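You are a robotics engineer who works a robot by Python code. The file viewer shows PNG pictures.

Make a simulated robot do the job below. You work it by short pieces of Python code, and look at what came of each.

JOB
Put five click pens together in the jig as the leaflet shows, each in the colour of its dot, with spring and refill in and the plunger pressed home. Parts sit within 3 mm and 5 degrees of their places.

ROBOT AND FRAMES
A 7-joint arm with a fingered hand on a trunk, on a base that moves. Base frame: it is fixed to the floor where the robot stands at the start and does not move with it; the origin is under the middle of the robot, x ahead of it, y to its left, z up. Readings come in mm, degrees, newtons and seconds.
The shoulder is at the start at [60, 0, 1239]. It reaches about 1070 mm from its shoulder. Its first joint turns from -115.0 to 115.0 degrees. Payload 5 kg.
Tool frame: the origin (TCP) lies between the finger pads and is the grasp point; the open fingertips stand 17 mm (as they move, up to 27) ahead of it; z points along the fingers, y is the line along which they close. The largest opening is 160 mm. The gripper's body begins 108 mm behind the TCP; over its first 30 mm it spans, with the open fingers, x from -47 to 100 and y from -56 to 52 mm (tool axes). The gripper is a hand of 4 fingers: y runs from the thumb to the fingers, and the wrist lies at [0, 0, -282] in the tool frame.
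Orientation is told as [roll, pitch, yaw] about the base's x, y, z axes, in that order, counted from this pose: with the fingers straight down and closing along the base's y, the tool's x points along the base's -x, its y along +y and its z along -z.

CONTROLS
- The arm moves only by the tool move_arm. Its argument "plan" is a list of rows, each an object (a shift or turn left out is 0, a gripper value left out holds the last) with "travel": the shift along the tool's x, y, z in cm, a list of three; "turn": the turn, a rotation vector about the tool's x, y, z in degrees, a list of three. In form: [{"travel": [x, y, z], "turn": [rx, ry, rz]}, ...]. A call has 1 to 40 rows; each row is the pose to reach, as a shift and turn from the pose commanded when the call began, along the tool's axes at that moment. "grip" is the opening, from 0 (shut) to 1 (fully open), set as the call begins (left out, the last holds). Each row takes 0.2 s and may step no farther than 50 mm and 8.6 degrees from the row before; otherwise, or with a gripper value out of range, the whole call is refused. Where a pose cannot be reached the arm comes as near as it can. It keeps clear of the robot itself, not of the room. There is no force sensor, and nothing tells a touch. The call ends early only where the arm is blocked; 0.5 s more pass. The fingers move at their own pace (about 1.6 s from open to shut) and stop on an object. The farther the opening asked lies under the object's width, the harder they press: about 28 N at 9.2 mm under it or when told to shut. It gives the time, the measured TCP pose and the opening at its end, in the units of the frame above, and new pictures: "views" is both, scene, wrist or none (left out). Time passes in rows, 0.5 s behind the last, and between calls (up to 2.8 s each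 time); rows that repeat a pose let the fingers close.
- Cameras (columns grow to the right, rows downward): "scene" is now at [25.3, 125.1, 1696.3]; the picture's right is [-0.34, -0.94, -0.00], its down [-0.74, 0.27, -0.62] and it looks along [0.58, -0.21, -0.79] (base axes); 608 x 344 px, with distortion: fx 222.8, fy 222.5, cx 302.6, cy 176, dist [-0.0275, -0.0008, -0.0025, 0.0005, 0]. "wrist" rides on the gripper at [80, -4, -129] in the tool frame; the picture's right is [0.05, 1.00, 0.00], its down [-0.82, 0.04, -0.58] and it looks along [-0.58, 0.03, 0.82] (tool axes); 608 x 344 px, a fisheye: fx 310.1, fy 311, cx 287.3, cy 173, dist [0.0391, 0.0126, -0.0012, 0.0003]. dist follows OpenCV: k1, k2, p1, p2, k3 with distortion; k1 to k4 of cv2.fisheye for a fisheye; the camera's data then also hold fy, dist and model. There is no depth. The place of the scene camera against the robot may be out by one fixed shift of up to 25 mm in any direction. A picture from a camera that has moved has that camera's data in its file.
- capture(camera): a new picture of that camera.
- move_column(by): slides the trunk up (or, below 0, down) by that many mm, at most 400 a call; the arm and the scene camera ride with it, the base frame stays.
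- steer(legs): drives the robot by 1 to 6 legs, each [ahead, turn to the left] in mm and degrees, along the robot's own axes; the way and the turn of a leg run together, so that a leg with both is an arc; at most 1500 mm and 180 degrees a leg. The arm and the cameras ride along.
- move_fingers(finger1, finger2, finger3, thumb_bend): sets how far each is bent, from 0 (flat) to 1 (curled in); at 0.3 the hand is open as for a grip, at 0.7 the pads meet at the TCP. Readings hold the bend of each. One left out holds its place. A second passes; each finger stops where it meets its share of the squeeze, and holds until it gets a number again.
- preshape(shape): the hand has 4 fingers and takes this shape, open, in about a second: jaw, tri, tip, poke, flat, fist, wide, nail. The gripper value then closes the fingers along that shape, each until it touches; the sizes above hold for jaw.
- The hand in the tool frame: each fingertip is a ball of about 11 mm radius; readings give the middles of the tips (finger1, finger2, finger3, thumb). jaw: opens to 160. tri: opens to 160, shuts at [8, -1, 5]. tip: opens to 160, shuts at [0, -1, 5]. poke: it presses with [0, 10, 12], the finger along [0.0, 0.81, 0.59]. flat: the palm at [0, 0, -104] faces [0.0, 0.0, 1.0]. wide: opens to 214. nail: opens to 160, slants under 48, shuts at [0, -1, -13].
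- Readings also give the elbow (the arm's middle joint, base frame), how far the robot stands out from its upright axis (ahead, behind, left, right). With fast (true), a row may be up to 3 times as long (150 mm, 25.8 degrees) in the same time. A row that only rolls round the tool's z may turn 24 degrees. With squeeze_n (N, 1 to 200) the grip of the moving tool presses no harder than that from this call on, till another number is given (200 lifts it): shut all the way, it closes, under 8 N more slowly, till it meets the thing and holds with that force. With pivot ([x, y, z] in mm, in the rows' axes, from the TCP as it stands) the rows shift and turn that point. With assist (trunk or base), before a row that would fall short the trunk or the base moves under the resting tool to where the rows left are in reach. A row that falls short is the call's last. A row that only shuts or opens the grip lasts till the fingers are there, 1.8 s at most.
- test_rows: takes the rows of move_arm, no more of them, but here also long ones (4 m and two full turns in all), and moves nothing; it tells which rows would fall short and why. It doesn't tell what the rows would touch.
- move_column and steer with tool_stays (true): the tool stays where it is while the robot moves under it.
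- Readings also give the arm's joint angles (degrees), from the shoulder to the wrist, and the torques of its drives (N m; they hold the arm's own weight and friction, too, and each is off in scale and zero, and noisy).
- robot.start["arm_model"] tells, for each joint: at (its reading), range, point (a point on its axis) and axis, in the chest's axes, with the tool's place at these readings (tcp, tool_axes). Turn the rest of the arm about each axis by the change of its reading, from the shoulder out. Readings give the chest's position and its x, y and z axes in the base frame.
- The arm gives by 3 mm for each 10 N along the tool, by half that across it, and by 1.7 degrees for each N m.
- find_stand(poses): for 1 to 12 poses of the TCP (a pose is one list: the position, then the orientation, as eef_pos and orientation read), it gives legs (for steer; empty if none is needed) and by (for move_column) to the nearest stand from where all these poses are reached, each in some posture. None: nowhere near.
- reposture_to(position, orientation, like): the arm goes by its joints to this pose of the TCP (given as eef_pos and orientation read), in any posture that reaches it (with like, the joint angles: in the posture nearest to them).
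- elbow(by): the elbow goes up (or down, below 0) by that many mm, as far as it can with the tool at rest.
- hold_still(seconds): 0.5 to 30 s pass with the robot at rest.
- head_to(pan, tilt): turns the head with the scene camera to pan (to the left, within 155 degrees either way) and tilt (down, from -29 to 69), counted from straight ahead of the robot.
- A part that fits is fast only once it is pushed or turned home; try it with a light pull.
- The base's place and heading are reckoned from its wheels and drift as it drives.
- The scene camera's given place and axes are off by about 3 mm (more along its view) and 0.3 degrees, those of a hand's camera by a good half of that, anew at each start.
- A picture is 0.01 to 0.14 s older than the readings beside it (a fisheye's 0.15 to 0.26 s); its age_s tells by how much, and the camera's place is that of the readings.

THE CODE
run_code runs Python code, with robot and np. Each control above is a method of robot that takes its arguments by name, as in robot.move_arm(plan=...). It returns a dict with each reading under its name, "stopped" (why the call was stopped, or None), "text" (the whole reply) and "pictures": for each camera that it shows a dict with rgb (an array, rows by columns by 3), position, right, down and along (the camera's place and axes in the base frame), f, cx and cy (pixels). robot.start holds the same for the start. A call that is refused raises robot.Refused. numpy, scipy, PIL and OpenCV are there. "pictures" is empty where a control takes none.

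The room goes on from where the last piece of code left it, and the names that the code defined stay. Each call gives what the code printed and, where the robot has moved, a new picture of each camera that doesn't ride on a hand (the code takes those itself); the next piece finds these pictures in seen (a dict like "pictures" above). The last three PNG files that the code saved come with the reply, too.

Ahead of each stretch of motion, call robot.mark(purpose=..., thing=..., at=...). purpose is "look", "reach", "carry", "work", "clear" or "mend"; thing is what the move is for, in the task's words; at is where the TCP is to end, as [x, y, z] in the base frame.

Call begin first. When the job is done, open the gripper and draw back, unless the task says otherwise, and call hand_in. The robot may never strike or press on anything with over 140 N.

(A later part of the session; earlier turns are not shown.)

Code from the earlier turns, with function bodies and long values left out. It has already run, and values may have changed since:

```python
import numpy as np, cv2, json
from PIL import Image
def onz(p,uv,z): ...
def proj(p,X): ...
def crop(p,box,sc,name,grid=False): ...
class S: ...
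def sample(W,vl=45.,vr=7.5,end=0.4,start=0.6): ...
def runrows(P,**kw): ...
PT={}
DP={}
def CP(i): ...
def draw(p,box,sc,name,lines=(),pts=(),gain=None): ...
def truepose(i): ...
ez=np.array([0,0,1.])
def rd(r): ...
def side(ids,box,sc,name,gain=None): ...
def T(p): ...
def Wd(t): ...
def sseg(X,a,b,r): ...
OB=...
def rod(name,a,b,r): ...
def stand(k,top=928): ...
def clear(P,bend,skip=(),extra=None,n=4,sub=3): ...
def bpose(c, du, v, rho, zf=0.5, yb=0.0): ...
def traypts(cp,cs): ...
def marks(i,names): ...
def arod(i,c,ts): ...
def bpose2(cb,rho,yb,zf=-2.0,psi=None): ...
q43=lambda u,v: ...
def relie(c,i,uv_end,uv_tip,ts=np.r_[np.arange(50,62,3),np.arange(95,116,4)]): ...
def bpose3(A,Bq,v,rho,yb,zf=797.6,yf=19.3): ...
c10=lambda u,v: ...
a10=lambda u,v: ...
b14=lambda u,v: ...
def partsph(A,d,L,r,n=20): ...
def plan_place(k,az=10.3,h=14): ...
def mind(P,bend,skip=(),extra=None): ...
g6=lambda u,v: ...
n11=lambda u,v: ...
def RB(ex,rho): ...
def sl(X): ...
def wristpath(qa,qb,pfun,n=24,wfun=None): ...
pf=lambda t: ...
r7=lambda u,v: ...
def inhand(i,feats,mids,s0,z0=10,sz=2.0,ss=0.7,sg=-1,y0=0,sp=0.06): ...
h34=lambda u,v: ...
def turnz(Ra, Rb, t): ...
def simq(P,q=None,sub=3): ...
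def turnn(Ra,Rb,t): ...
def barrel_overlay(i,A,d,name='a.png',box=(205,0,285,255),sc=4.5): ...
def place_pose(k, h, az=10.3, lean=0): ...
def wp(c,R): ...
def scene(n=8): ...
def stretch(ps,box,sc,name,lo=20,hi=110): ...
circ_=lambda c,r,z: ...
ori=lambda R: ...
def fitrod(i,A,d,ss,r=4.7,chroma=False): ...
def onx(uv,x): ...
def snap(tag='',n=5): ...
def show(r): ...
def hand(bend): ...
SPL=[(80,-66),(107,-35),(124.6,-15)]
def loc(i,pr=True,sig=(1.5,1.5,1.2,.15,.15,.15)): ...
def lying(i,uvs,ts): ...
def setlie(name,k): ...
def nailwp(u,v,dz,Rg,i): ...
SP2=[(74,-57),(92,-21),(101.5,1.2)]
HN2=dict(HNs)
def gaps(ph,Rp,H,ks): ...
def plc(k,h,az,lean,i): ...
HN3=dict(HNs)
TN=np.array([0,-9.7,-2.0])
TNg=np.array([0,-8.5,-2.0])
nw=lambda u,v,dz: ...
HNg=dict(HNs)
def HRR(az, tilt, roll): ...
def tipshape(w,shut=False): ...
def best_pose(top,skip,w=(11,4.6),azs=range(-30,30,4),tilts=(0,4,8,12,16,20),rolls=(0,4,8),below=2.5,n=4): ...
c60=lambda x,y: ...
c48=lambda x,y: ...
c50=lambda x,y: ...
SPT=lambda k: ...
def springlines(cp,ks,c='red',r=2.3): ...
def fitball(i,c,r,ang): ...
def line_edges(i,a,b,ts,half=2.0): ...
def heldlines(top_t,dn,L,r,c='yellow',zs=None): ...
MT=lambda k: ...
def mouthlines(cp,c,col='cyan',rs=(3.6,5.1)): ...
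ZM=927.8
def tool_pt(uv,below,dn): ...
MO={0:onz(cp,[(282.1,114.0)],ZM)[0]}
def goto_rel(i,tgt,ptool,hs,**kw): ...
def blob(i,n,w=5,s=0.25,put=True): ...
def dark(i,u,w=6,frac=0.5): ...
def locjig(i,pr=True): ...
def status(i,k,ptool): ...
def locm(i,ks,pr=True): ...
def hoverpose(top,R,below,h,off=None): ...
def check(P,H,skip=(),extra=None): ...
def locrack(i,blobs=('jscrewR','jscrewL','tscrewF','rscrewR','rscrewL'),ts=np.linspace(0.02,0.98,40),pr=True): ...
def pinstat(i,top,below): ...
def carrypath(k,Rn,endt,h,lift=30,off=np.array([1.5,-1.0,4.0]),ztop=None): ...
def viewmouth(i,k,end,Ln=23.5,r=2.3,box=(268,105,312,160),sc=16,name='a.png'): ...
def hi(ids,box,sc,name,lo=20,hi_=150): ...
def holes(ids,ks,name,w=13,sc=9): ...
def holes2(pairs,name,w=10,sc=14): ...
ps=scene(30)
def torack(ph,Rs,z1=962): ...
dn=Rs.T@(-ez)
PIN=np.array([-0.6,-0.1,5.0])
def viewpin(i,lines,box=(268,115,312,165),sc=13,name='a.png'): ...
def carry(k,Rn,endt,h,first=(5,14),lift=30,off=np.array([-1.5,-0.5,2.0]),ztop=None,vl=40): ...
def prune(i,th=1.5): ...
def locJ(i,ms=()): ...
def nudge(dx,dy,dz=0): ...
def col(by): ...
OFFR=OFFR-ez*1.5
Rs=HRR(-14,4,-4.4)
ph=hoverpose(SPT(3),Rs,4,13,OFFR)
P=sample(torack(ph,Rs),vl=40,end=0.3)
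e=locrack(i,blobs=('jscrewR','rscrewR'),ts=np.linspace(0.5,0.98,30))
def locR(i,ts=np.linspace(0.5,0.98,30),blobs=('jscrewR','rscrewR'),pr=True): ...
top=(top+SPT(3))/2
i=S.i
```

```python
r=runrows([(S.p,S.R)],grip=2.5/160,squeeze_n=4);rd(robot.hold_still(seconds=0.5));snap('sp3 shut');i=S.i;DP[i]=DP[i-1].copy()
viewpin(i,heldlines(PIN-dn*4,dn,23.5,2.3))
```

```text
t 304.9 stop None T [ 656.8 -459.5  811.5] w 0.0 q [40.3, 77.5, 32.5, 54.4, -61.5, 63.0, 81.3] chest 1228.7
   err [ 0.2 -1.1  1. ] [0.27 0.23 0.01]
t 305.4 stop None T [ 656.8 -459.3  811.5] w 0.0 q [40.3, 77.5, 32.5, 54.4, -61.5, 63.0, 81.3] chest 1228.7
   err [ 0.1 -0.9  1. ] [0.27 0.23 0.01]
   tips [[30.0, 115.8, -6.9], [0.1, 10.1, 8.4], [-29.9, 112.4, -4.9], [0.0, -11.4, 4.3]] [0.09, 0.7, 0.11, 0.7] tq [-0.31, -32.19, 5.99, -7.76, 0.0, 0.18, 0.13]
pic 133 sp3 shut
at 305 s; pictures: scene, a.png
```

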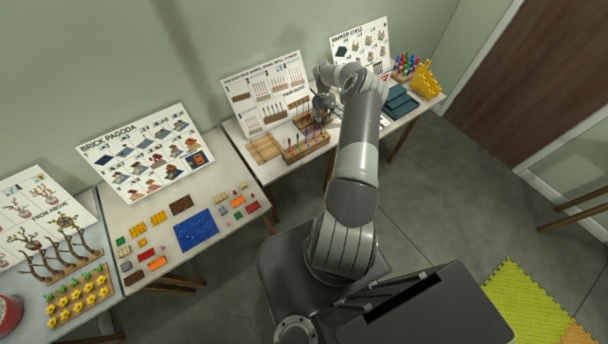

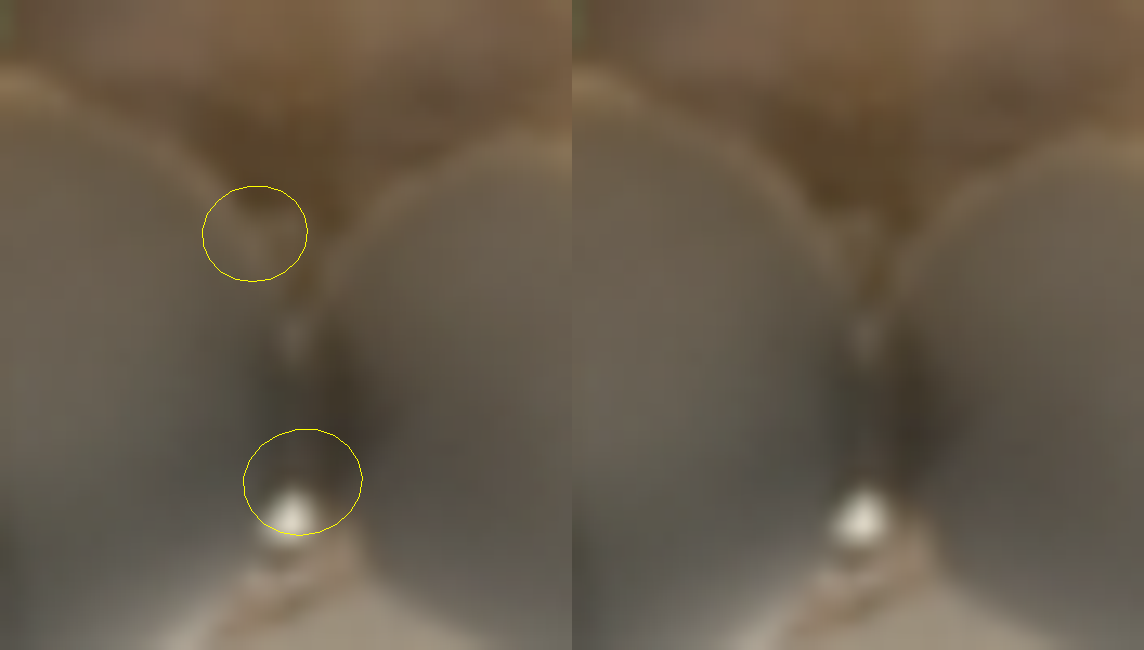

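```python
PIN=np.array([0.05,-0.1,5.0])
robot.mark(purpose='mend',thing='spring for the purple pen',at=S.p.tolist())
d=S.R@np.array([-0.9,0.5,0.])*[1,1,0]
r=runrows([(S.p,S.R),(S.p,S.R),(S.p,S.R),(S.p+d,S.R)],grip=9/160,squeeze_n=30);rd(robot.hold_still(seconds=0.5));snap('sp3 reopened');i=S.i;locR(i);pinstat(i,top,4)
viewpin(i,springlines(CP(i),[3])+heldlines(PIN-dn*4,dn,23.5,2.3))
```

```text
t 307.1 stop None T [ 655.3 -455.9  809.9] w 6.7 q [40.4, 77.4, 32.5, 54.9, -61.5, 62.8, 81.5] chest 1228.7
   err [-0.9  2.4 -0.6] [0.27 0.23 0.01]
t 307.6 stop None T [ 655.4 -456.1  810. ] w 6.7 q [40.4, 77.4, 32.5, 54.8, -61.5, 62.8, 81.5] chest 1228.7
   err [-0.8  2.2 -0.5] [0.27 0.23 0.01]
   tips [[29.2, 125.4, -15.3], [-0.3, 15.1, 6.3], [-30.5, 123.9, -15.2], [0.1, -17.7, 5.1]] [0.01, 0.68, 0.02, 0.68] tq [0.63, -32.59, 5.45, -9.38, -0.22, -0.27, 0.17]
pic 134 sp3 reopened
loc 134 [ 2.01 -0.1   0.7  -0.08 -0.   -0.12] sd [0.25 0.21 0.37] res {'jscrewR': [-0.2, -0.0], 'rscrewR': [0.2, 0.1]}
pinch above wanted 0.0 needed shift tool [-0.09  1.29  0.09]
at 308 s; pictures: scene, a.png
```

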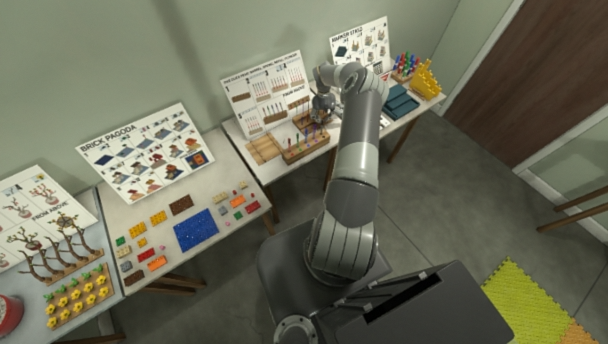

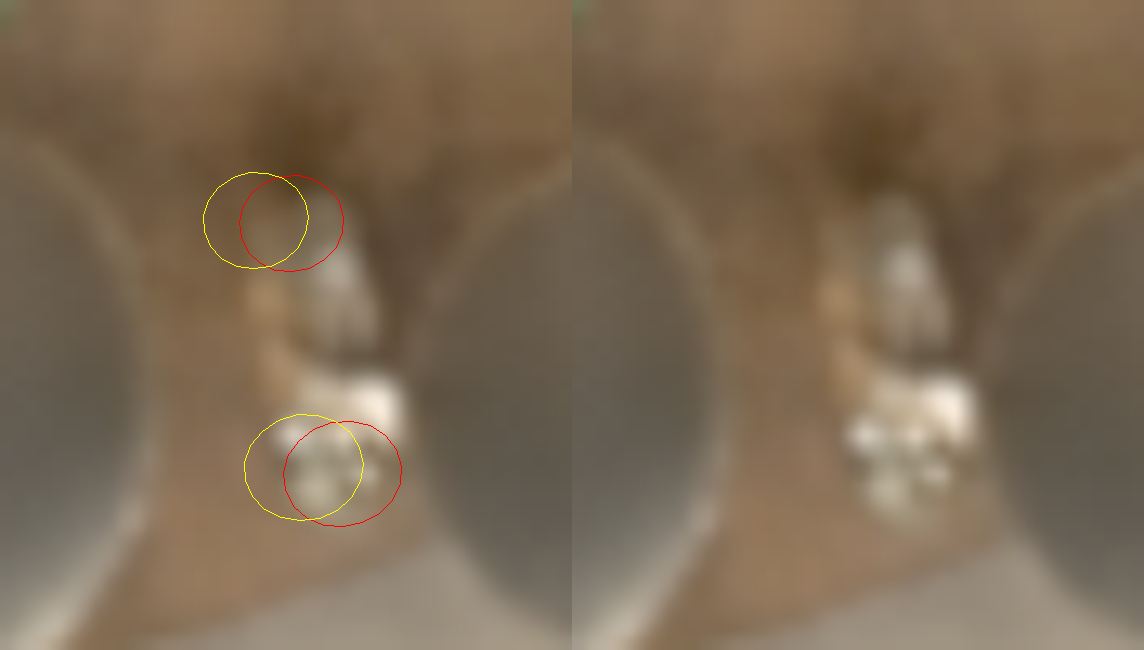

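```python
robot.mark(purpose='reach',thing='spring for the purple pen',at=S.p.tolist())
nudge(-0.2,1.2,0);snap('at sp3 c');i=S.i;locR(i);pinstat(i,top,4)
viewpin(i,springlines(CP(i),[3])+heldlines(PIN-dn*4,dn,23.5,2.3))
```

```text
t 308.2 stop None T [ 654.2 -456.7  812.7] w 6.7 q [40.6, 77.1, 32.5, 55.3, -61.5, 62.7, 81.6] chest 1228.7
   err [-1.5  2.5  2.2] [0.27 0.23 0.01]
pic 135 at sp3 c
loc 135 [ 0.67  1.59  1.6  -0.06  0.01 -0.12] sd [0.25 0.21 0.37] res {'jscrewR': [-0.2, 0.0], 'rscrewR': [0.2, 0.1]}
pinch above wanted 0.8 needed shift tool [0.97 0.33 0.09]
at 309 s; pictures: scene, a.png
```

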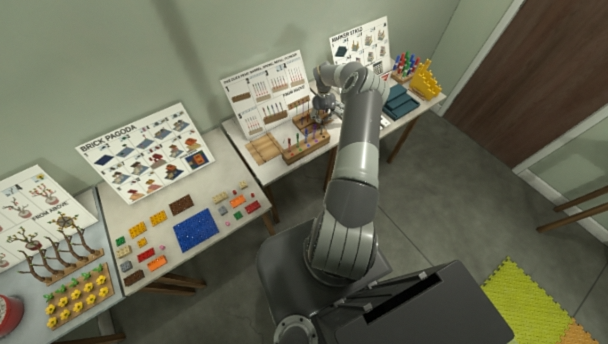

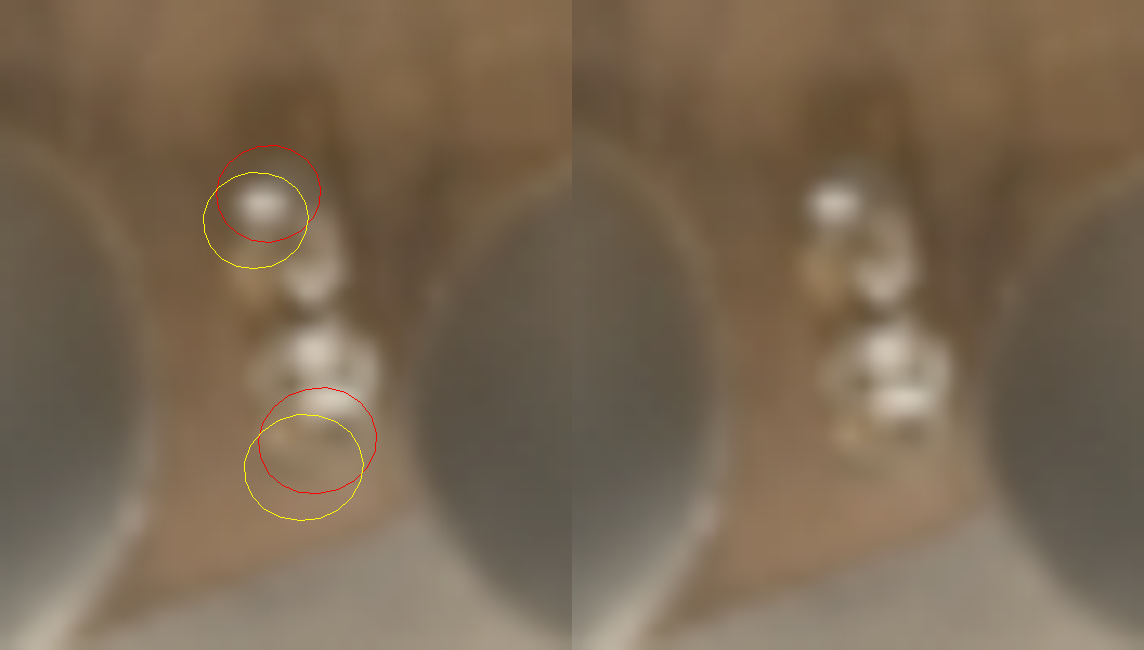

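```python
nudge(0.9,0.8,-0.6);snap('at sp3 d');i=S.i;locR(i);pinstat(i,top,4)
viewpin(i,springlines(CP(i),[3])+heldlines(PIN-dn*4,dn,23.5,2.3))
```

```text
t 309.1 stop None T [ 654.9 -459.2  811.5] w 6.7 q [40.5, 77.4, 32.5, 54.7, -61.4, 62.9, 81.2] chest 1228.7
   err [-0.9  1.2  1.6] [0.27 0.23 0.01]
pic 136 at sp3 d
loc 136 [ 2.37  0.79  1.24  0.01  0.02 -0.01] sd [0.25 0.2  0.37] res {'jscrewR': [-0.1, 0.1], 'rscrewR': [0.1, 0.1]}
pinch above wanted 0.6 needed shift tool [-0.07 -0.66 -0.05]
at 310 s; pictures: scene, a.png
```

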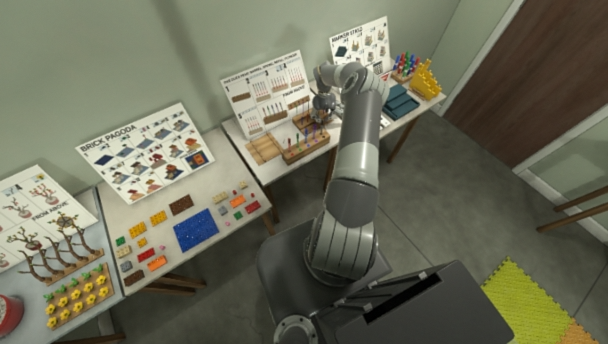

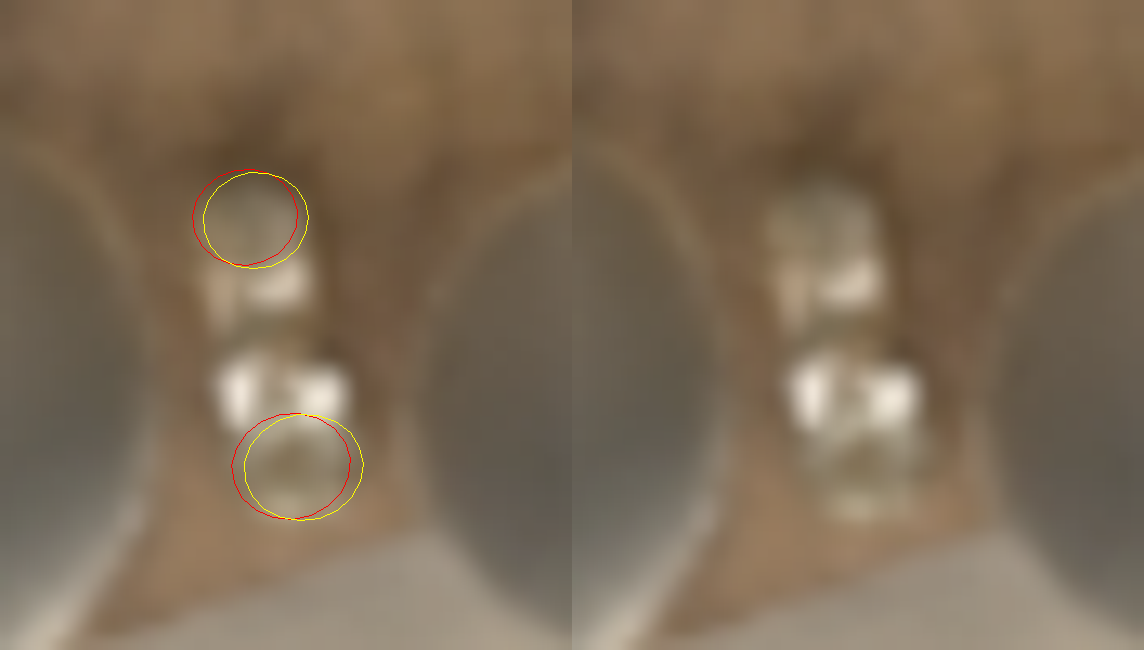

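```python
r=runrows([(S.p,S.R)],grip=2.5/160,squeeze_n=4);rd(robot.hold_still(seconds=0.5));snap('sp3 shut b');i=S.i;DP[i]=DP[i-1].copy()
viewpin(i,heldlines(PIN-dn*4,dn,23.5,2.3))
```

```text
t 310.7 stop None T [ 654.9 -459.1  811.5] w 0.2 q [40.5, 77.4, 32.5, 54.7, -61.4, 62.9, 81.2] chest 1228.7
   err [-1.   1.3  1.6] [0.27 0.23 0.01]
t 311.2 stop None T [ 654.9 -459.1  811.5] w 0.2 q [40.5, 77.4, 32.5, 54.7, -61.4, 62.9, 81.3] chest 1228.7
   err [-1.   1.3  1.6] [0.27 0.23 0.01]
   tips [[30.4, 115.1, -6.1], [1.1, 9.7, 6.1], [-31.1, 107.1, -0.5], [0.9, -12.4, 3.8]] [0.1, 0.7, 0.18, 0.7] tq [0.31, -32.71, 5.63, -9.69, -0.15, -0.18, 0.09]
pic 137 sp3 shut b
at 311 s; pictures: scene, a.png
```

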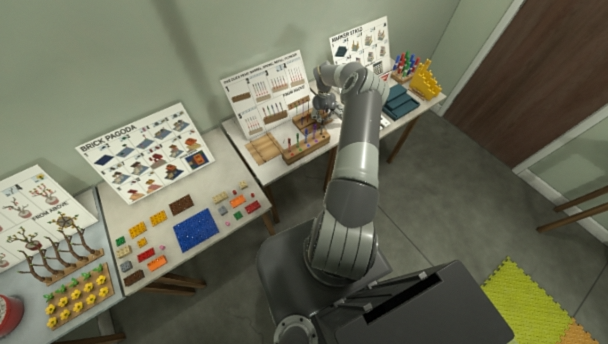

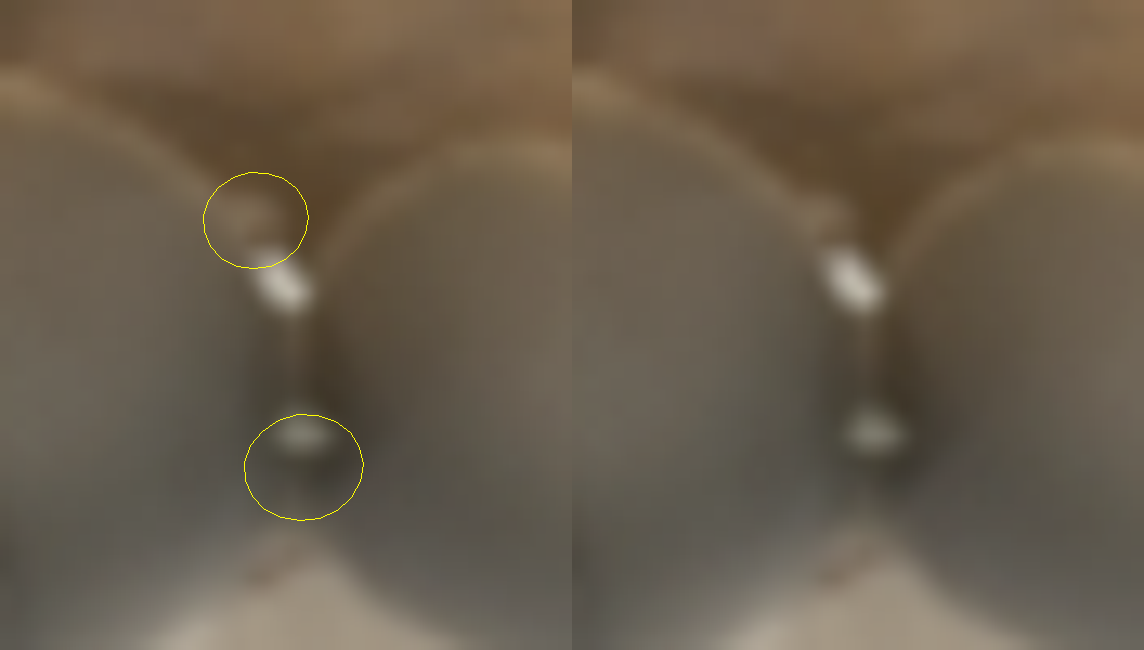

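```python
OB.pop('sp3',None)
SB=tool_pt((286.4,132.2),20.0,dn);print(SB)
def carry2(k,Rn,endt,h,lift=16,off=np.array([-0.3,-1.2,4.0]),ztop=None,vl=40):
    W,pe=carrypath(k,Rn,endt,h,lift=lift,off=off,ztop=ztop)
    return sample(W[1:],vl=vl,start=0.5,end=0.25),pe
robot.mark(purpose='carry',thing='spring into the purple barrel',at=(MO[3]+ez*16).tolist())
col(13)
P,pe=carry2(3,HRR(-12,4,-4.4),SB,7)
ex=np.c_[np.linspace(SB-dn*23,SB,6),np.full(6,2.3)]
check(P,tipshape(3,True),extra=ex);print([T(p).round() for p,R in P])
assert mind(P[1:],tipshape(3,True),skip=('bar3',),extra=ex)>4
runrows(P);rd(robot.hold_still(seconds=0.5));snap('spring over purple');i=S.i;DP[i]=np.array([1.8,-0.5,1.6,0.15,0,0.]);locJ(i,(4,));sb=status(i,3,SB)
viewmouth(i,3,SB,sc=14)
crop(S.pics[i],(0,0,608,344),2,'b.png')
```

```text
[-1.98 -2.02 24.82]
t 312.1 stop None T [ 655.5 -458.5  824.6] w 0.2 q [41.2, 77.9, 34.0, 54.6, -63.4, 63.4, 81.7] chest 1244.1
   err [-0.5  2.   1.7] [0.25 0.13 0.01]
q range [ 42.  48.  34.  56. -63.  54.  81.] [ 50.  75.  40.  99. -61.  68. 101.] max step [2.  5.3 1.3 8.8 0.6 3.8 4.8]
9 rows; nearest: [(1.9, 'bar3', 'part', 8), (8.7, 'pl2', 'thmid', 0), (16.6, 'sp4', 'f2tip', 0), (17.2, 'pl1', 'thprox', 0)]
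every row is in reach
[array([ 656., -460.,  847.]), array([ 655., -455.,  882.]), array([ 652., -444.,  918.]), array([ 643., -424.,  948.]), array([ 624., -399.,  968.]), array([ 601., -370.,  972.]), array([ 581., -347.,  970.]), array([ 569., -333.,  966.]), array([ 566., -329.,  956.])]
t 314.4 stop None T [ 564.2 -328.3  958.4] w 0.2 q [49.5, 47.7, 39.1, 99.0, -60.6, 53.3, 101.1] chest 1243.9
   err [-2.3 -0.1  2.6] [ 0.13  0.06 -0.2 ]
t 314.9 stop None T [ 564.2 -328.3  958.5] w 0.2 q [49.5, 47.8, 39.1, 99.0, -60.6, 53.4, 100.9] chest 1243.9
   err [-2.3 -0.1  2.7] [ 0.22  0.04 -0.19]
   tips [[29.9, 113.3, -5.0], [-0.1, 8.6, 6.1], [-31.1, 107.1, -0.5], [0.8, -10.8, 3.4]] [0.11, 0.71, 0.18, 0.7] tq [1.14, -23.67, 6.77, -8.22, -0.35, -0.33, 0.08]
pic 138 spring over purple
loc 138 [ 1.81 -0.8   1.2   0.18  0.    0.04] sd [0.26 0.27 0.47] res {'jscrewL': [-0.4, 0.3], 'jscrewR': [-0.0, 0.1], 'd1': [0.3, -0.3], 'm4': [0.0, -0.1]}
end above mouth 6.8 needed shift tool [0.73 1.66 0.17]
at 315 s; pictures: scene, a.png, b.png
```

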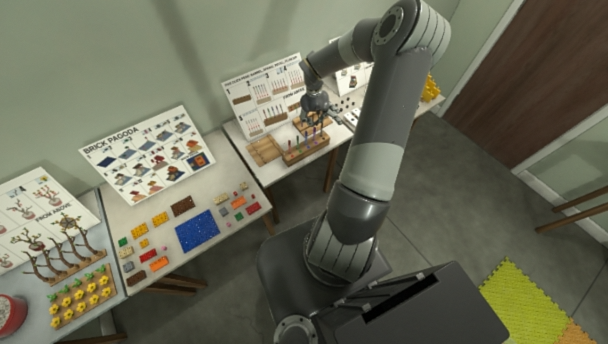

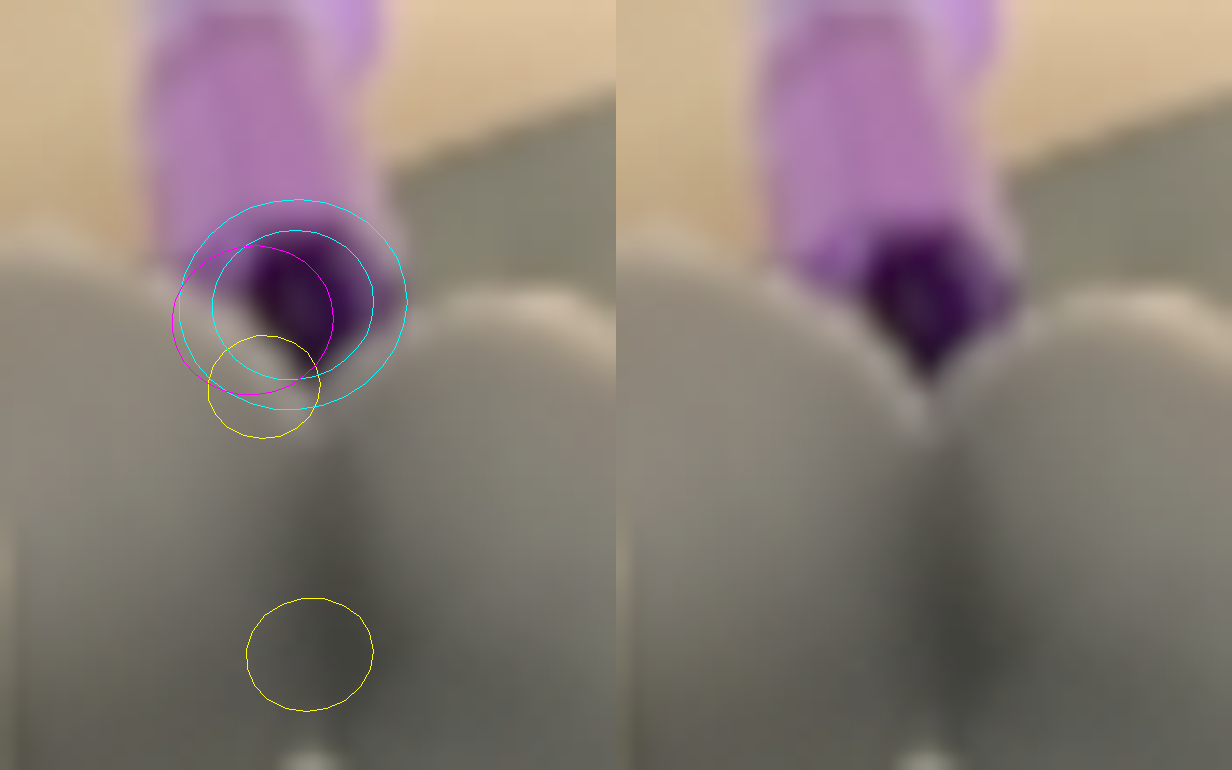

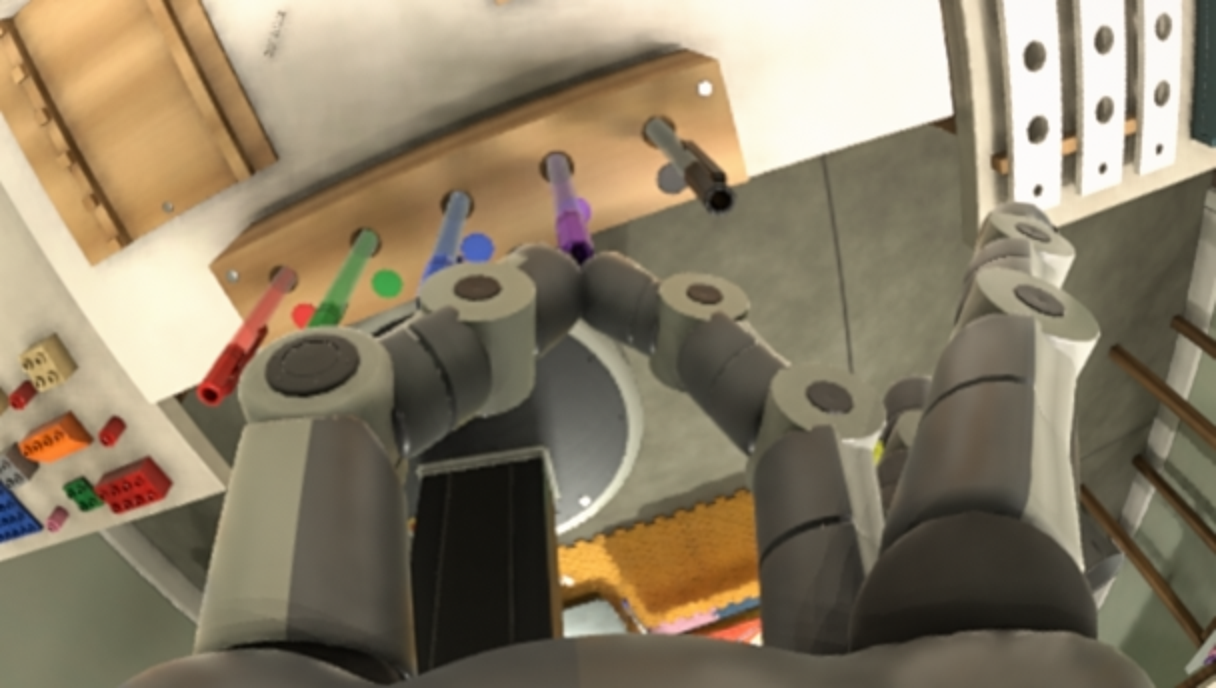

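```python
ps2=scene(30)
o=Image.new('RGB',(1200,660))
for a,p in enumerate((ps,ps2)):
    u=proj(p,[SPT(k)-ez*10 for k in range(5)])-[1.9,2.3]
    o.paste(draw(p['avg'].astype(np.uint8),(290,105,350,171),10,'a.png',pts=[(u+[2,2],'red')]),(600*a,0))
o.save('a.png')
snap('purple check',n=20);DP[S.i]=DP[138].copy()
hi([113,137,139],(272,118,308,170),11,'b.png',40,150)
```

```text
pic 139 purple check
at 315 s; pictures: a.png, b.png
```

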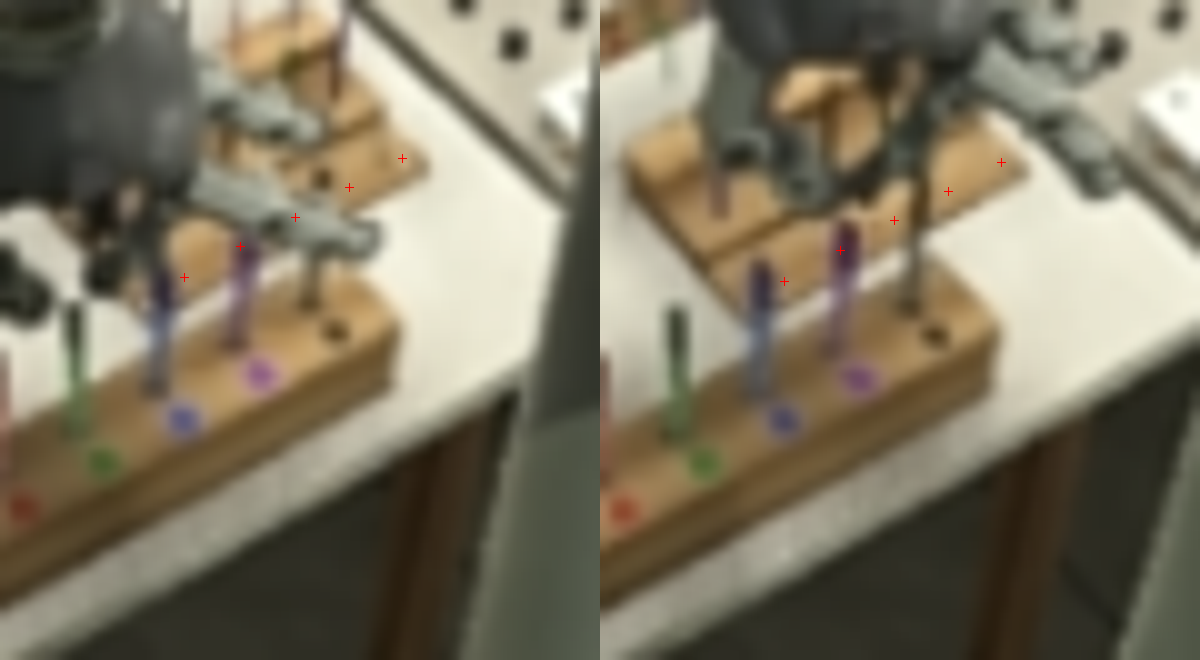

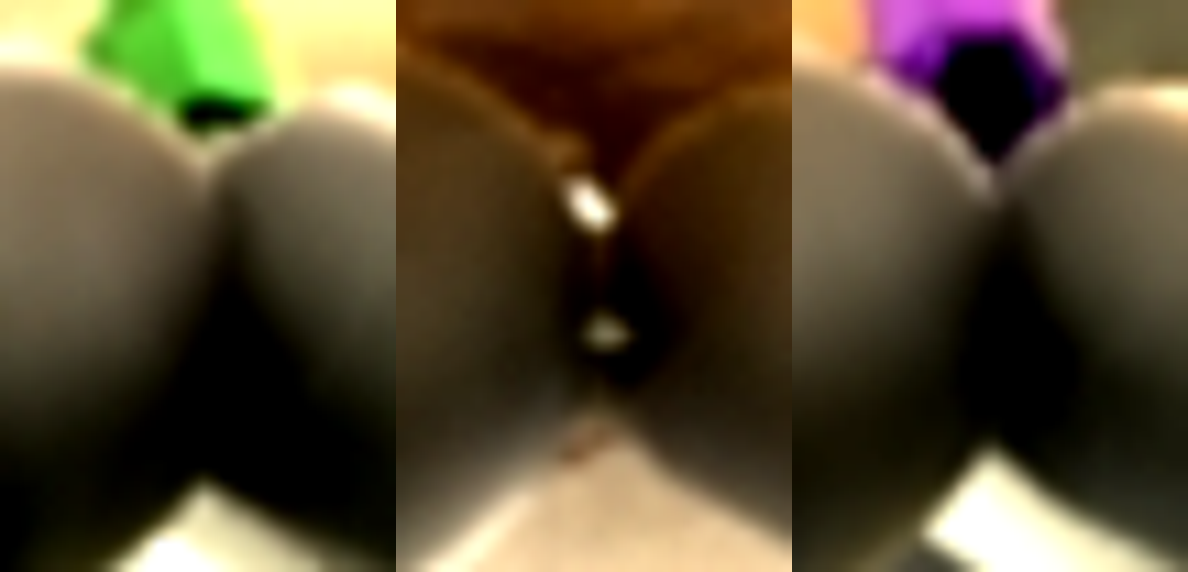

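```python
pe=Wd([622,-410,965])
P=sample([(S.p+ez*10,S.R),(pe,Rs)],vl=35);check(P,tipshape(3,True),extra=ex)
robot.mark(purpose='mend',thing='spring for the purple pen',at=pe.tolist())
runrows(P);rd(robot.hold_still(seconds=0.5));snap('look for sp3',n=12);i=S.i;DP[i]=DP[138].copy()
crop(S.pics[i],(0,0,608,344),2,'b.png')
u=proj(CP(i),SPT(3))[0].round().astype(int);draw(S.pics[i],(u[0]-110,0,u[0]+90,130),6,'a.png')
```

```text
q range [ 47.  48.  37.  77. -60.  55.  87.] [ 50.  57.  39.  97. -60.  65.  99.] max step [0.9 2.7 0.7 5.8 0.6 2.8 3.4]
5 rows; nearest: [(5.7, 'bar3', 'part', 0), (24.2, 'bar4', 'part', 1), (33.1, 'bar2', 'thtip', 0), (66.0, 'bar1', 'thmid', 0)]
every row is in reach
t 316.3 stop None T [ 624.6 -406.5  967.3] w 0.2 q [46.3, 57.1, 37.5, 76.7, -60.4, 65.4, 86.8] chest 1243.3
   err [1.9 3.9 2.3] [0.37 0.21 0.21]
t 316.8 stop None T [ 624.4 -406.7  967.6] w 0.2 q [46.3, 57.0, 37.5, 76.9, -60.5, 65.1, 87.0] chest 1243.3
   err [1.8 3.7 2.6] [0.27 0.23 0.31]
   tips [[29.9, 113.3, -5.0], [0.0, 7.6, 6.1], [-31.1, 107.1, -0.5], [0.8, -10.8, 3.4]] [0.11, 0.71, 0.18, 0.7] tq [0.82, -29.39, 7.0, -8.97, -0.22, -0.3, 0.19]
pic 140 look for sp3
at 317 s; pictures: scene, b.png, a.png
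```

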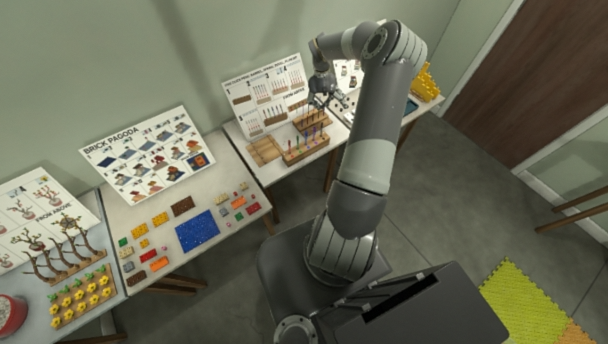

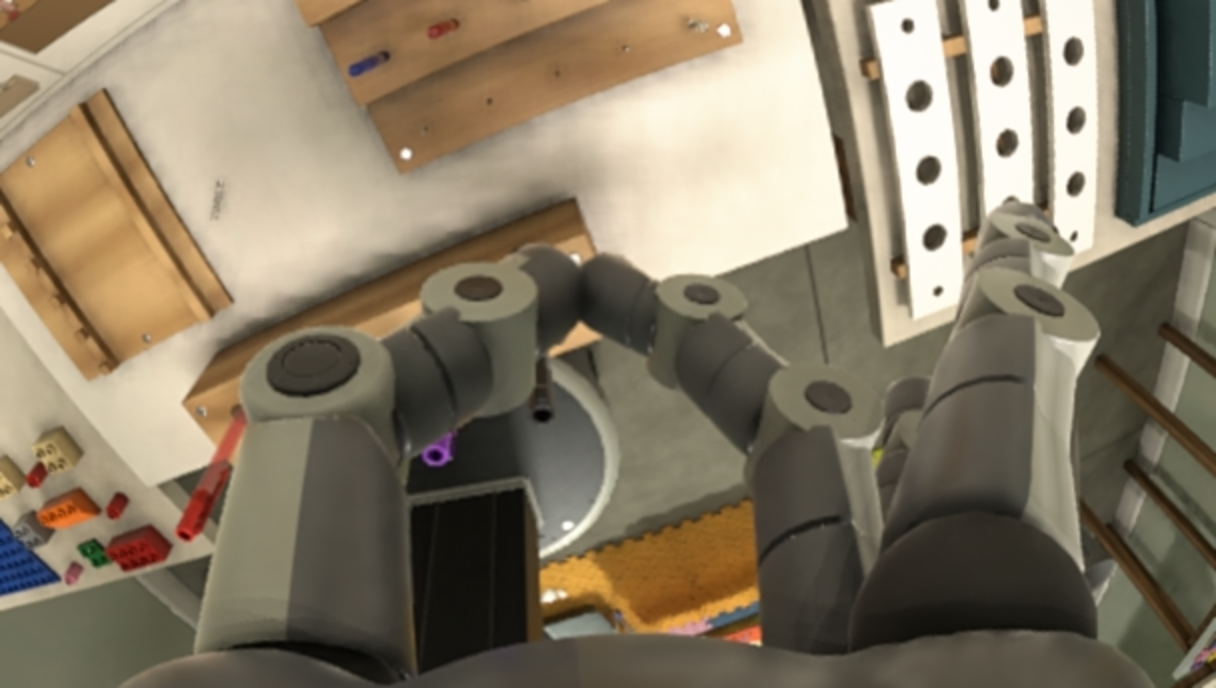

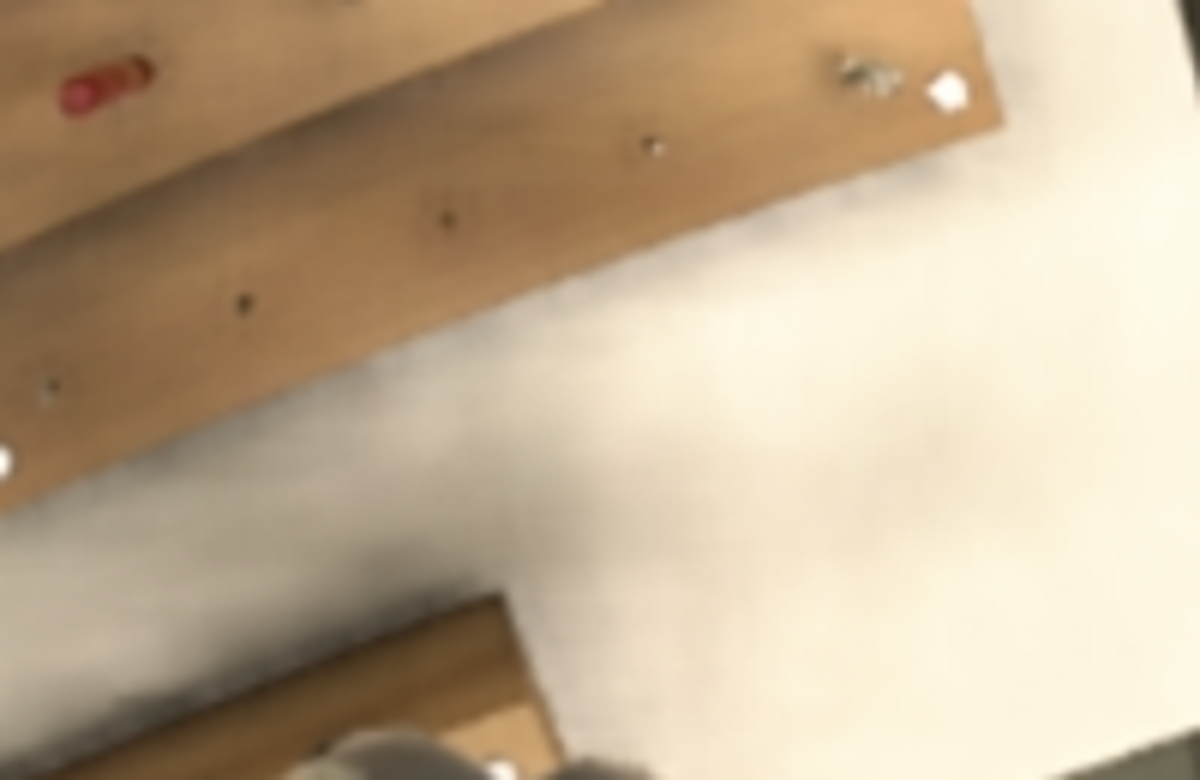

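```python
i=140;locR(i,ts=np.linspace(0.02,0.98,40),blobs=('rscrewR','rscrewL','tscrewF','jscrewL'))
print(proj(CP(i),PT['jscrewR']))
a=draw(S.pics[i],(270,115,310,170),14,'a.png',lines=mouthlines(CP(i),PT['jscrewR'],rs=(2.9,))+heldlines(SB-dn*23.5,dn,23.5,2.3),gain=0.7);b=draw(S.pics[i],(270,115,310,170),14,'a.png',gain=0.7)
o=Image.new('RGB',(a.width*2,a.height));o.paste(a,(0,0));o.paste(b,(a.width,0));o.save('a.png')
ps3=scene(30)
crop(ps3['avg'].astype(np.uint8),(285,75,375,165),10,'b.png');print(proj(ps3,truepose(i)[0]+truepose(i)[1]@SB)-[1.9,2.3])
```

```text
loc 140 [ 2.89  1.3   0.43  0.04 -0.07  0.  ] sd [0.53 0.56 0.76] res {'rscrewR': [0.1, 0.0], 'rscrewL': [-0.1, 0.1]}
[[287.03 129.46]]
[[320.52 109.45]]
at 317 s; pictures: a.png, b.png
```

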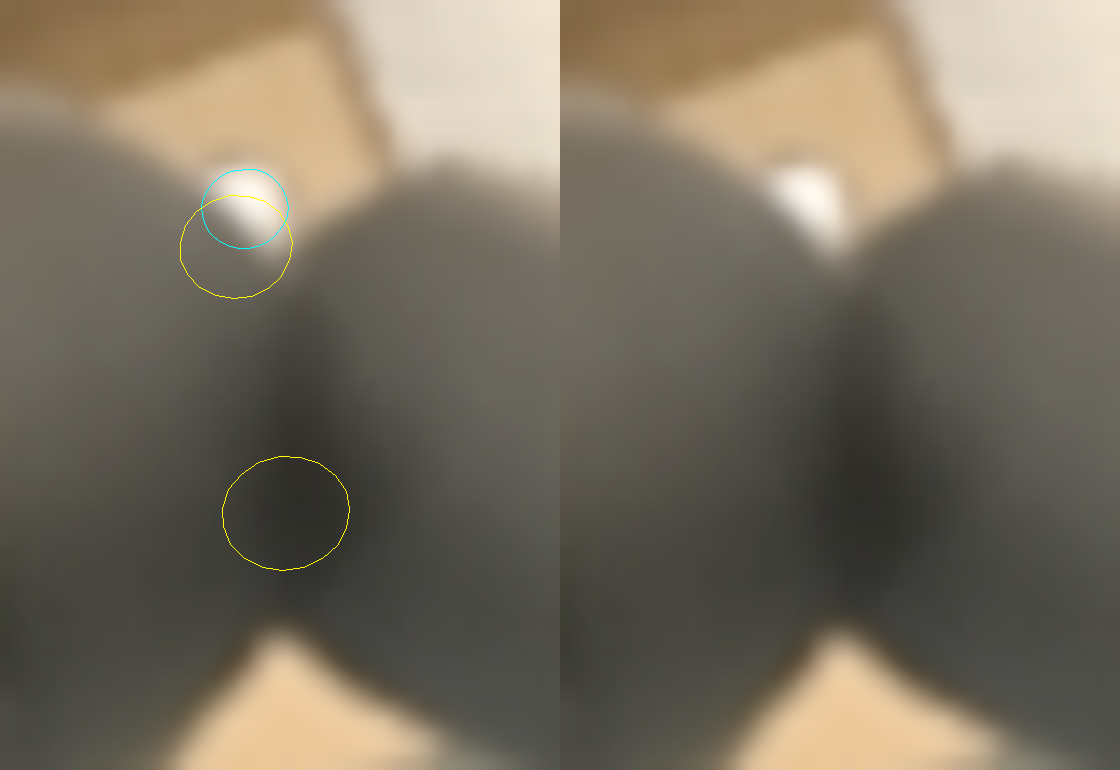

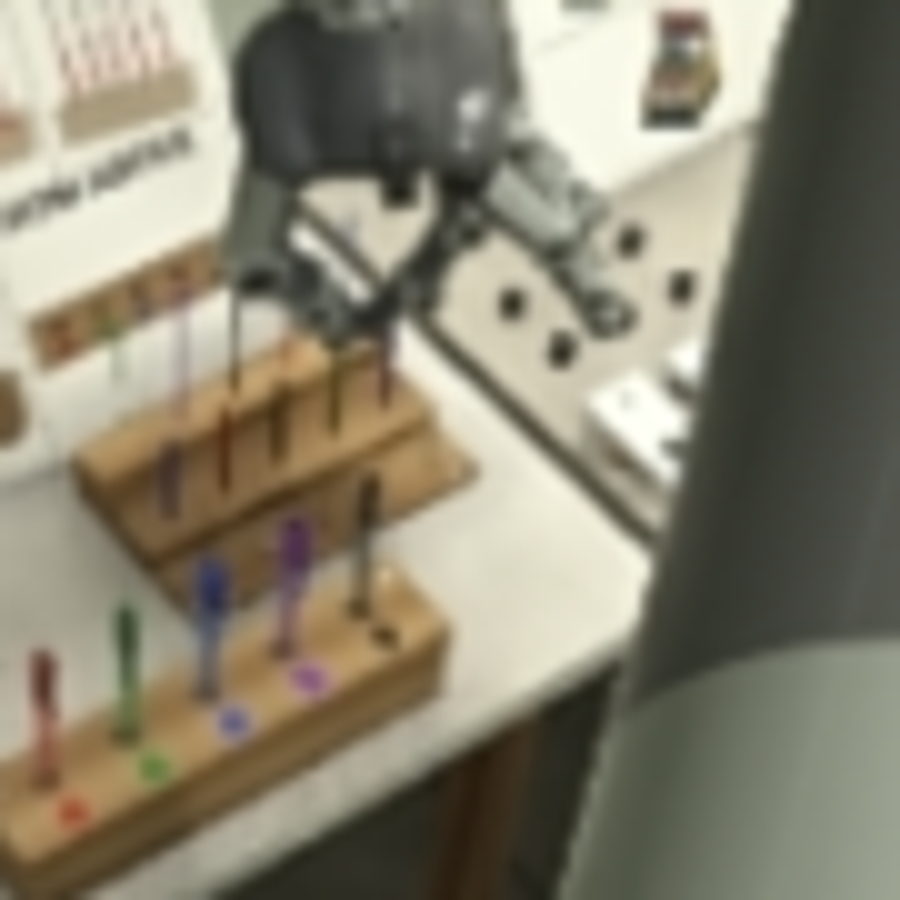

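```python
r=runrows([(S.p,S.R)],squeeze_n=1.5);rd(robot.hold_still(seconds=1.0));snap('eased',n=12);DP[S.i]=DP[140].copy()
side([140,141],(270,115,310,170),14,'a.png',gain=0.7)
```

```text
t 317.4 stop None T [ 624.5 -406.7  967.6] w 0.2 q [46.3, 57.0, 37.5, 76.9, -60.5, 65.1, 87.0] chest 1243.3
   err [1.9 3.7 2.6] [0.27 0.23 0.31]
t 318.4 stop None T [ 624.5 -406.7  967.6] w 0.2 q [46.3, 57.0, 37.5, 76.9, -60.5, 65.1, 87.0] chest 1243.3
   err [1.9 3.7 2.6] [0.27 0.23 0.31]
   tips [[29.7, 117.4, -7.8], [1.1, 7.5, 6.2], [-30.4, 117.9, -8.9], [0.1, -11.4, 3.2]] [0.08, 0.71, 0.08, 0.7] tq [0.58, -28.25, 6.61, -9.36, -0.29, -0.36, 0.1]
pic 141 eased
at 318 s; pictures: scene, a.png
```

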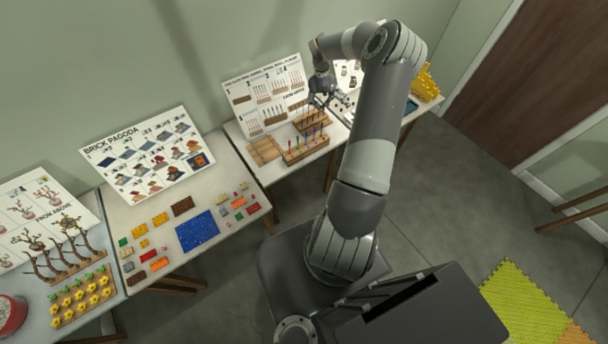

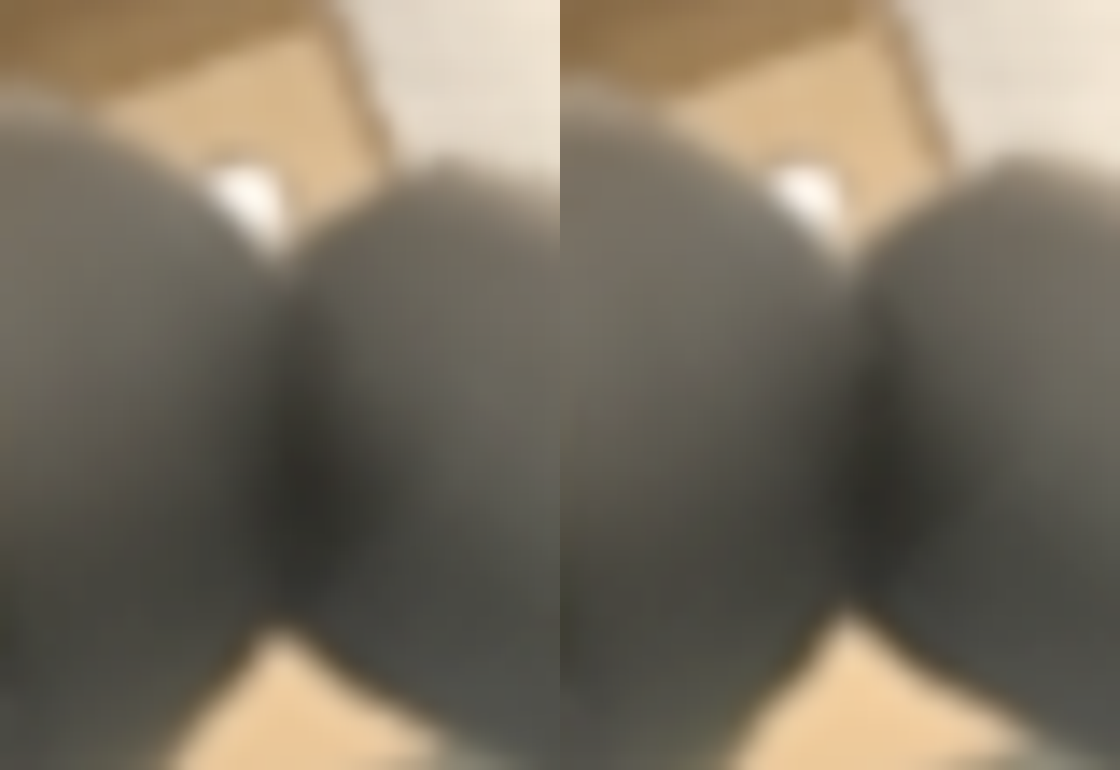

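```python
print(HN2,HN3,HNg,TN,TNg,SPL,SP2)
for uu_,vv_ in ((612,-462),(605,-475),(620,-450),(600,-470),(590,-480)):
    pe=Wd([uu_,vv_,781.5])+ez*2.5-Rs@SB
    print(uu_,vv_,gaps(pe,Rs,tipshape(10),['table','jig','rack1','rack2','next','bar4','sp4','pl3','pl2']))
```

```text
{'b': [0.3, 0.3, 0.3, 0.3], 'f1': [(74, -57), (92, -21), (101.5, 1.2)], 'f3': [(74, -57), (92, -21), (101.5, 1.2)], 'f2': [(59, -52), (34.5, -18.4), (9.5, -12.3)], 'th': [(-59.5, -52.4), (-38.5, -20.4), (-14.7, -14)]} {'b': [0.3, 0.3, 0.3, 0.3], 'f1': [(77, -60), (99, -26), (109.5, -2.6)], 'f3': [(74, -57), (92, -21), (101.5, 1.2)], 'f2': [(59, -52), (34.5, -18.4), (9.5, -12.3)], 'th': [(-59.5, -52.4), (-38.5, -20.4), (-14.7, -14)]} {'b': [0.3, 0.3, 0.3, 0.3], 'f1': [(74, -57), (92, -21), (101.5, 1.2)], 'f3': [(77, -60), (99, -26), (109.5, -2.6)], 'f2': [(59, -52), (34.5, -18.4), (9.5, -12.3)], 'th': [(-59.5, -52.4), (-38.5, -20.4), (-14.7, -14)]} [ 0.  -9.7 -2. ] [ 0.  -8.5 -2. ] [(80, -66), (107, -35), (124.6, -15)] [(74, -57), (92, -21), (101.5, 1.2)]
612 -462 {'table': (11.0, 'thtip'), 'jig': (25.9, 'thmid'), 'rack1': (15.7, 'thtip'), 'rack2': (47.2, 'thmid'), 'next': (12.1, 'f1tip'), 'bar4': (14.6, 'palm'), 'sp4': (41.2, 'f2tip'), 'pl3': (61.9, 'cam'), 'pl2': (47.8, 'thprox')}
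605 -475 {'table': (11.0, 'thtip'), 'jig': (23.7, 'thmid'), 'rack1': (21.6, 'thtip'), 'rack2': (53.7, 'thmid'), 'next': (9.7, 'f3tip'), 'bar4': (21.2, 'palm'), 'sp4': (43.0, 'thtip'), 'pl3': (62.7, 'thmid'), 'pl2': (52.9, 'thprox')}
620 -450 {'table': (11.0, 'thtip'), 'jig': (30.9, 'thmid'), 'rack1': (9.9, 'thtip'), 'rack2': (39.7, 'thmid'), 'next': (13.8, 'f1tip'), 'bar4': (13.7, 'palm'), 'sp4': (38.9, 'f2tip'), 'pl3': (60.1, 'thtip'), 'pl2': (44.4, 'thprox')}
600 -470 {'table': (11.0, 'thtip'), 'jig': (17.1, 'thmid'), 'rack1': (26.0, 'thtip'), 'rack2': (58.4, 'thmid'), 'next': (12.1, 'f1tip'), 'bar4': (14.7, 'palm'), 'sp4': (50.1, 'thtip'), 'pl3': (64.0, 'cam'), 'pl2': (58.3, 'thprox')}
590 -480 {'table': (11.0, 'thtip'), 'jig': (14.3, 'thmid'), 'rack1': (35.2, 'thtip'), 'rack2': (67.7, 'thmid'), 'next': (8.2, 'f3tip'), 'bar4': (21.5, 'palm'), 'sp4': (53.0, 'thtip'), 'pl3': (68.1, 'cam'), 'pl2': (67.8, 'thprox')}
at 318 s; pictures: none, as the robot has not moved
```

```python
DROP=Wd([612,-462,781.5]);off=truepose(140)[0]-S.pics[140]['cmd'][0];print(off)
pe=DROP+ez*9-Rs@SB-np.array([2.,1.5,2.5])
P=sample([(Wd([616,-450,925]),Rs),(pe+ez*50,Rs),(pe,Rs)],vl=35,end=0.3);check(P,tipshape(3,True),extra=ex)
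robot.mark(purpose='mend',thing='spring for the purple pen',at=(pe-ez*6).tolist())
runrows(P);rd(robot.hold_still(seconds=0.5));snap('over table',n=12);i=S.i;DP[i]=np.array([2.,0.5,0.8,0,0,0.]);locR(i,ts=np.linspace(0.02,0.98,40),blobs=('rscrewR','rscrewL','jscrewR'))
pt,Rt=truepose(i);print(T(pt+Rt@SB))
crop(S.pics[i],(0,0,608,344),2,'b.png');viewpin(i,heldlines(SB-dn*23.5,dn,23.5,2.3),box=(268,112,312,168))
```

```text
[2.05 3.35 3.02]
q range [ 46.  59.  33.  66. -63.  56.  84.] [ 47.  74.  37.  75. -61.  65.  86.] max step [0.5 3.1 0.8 2.8 0.6 2.2 1.8]
7 rows; nearest: [(6.6, 'table', 'part', 6), (7.7, 'next', 'f1tip', 6), (17.1, 'bar4', 'palm', 6), (21.8, 'rack1', 'thtip', 6)]
every row is in reach
t 320.2 stop None T [ 610.6 -461.   814.9] w 0.2 q [45.7, 73.8, 32.2, 65.7, -62.1, 56.2, 85.6] chest 1242.6
   err [0.2 2.4 1.9] [0.27 0.23 0.31]
t 320.7 stop None T [ 610.5 -461.2  815.1] w 0.2 q [45.7, 73.8, 32.2, 65.8, -62.1, 56.1, 85.6] chest 1242.6
   err [0.1 2.2 2.1] [0.27 0.23 0.31]
   tips [[30.4, 121.0, -10.9], [1.1, 7.5, 6.2], [-29.1, 117.2, -9.0], [0.1, -11.4, 3.2]] [0.04, 0.71, 0.08, 0.7] tq [0.55, -31.33, 6.75, -8.44, -0.24, -0.37, 0.17]
pic 142 over table
loc 142 [ 1.76 -0.61 -3.23 -0.08  0.01 -0.11] sd [0.16 0.21 0.46] res {'rscrewR': [-0.1, -0.0], 'rscrewL': [-0.2, -1.2]}
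[ 611.48 -462.39  786.59]
at 321 s; pictures: scene, b.png, a.png
```

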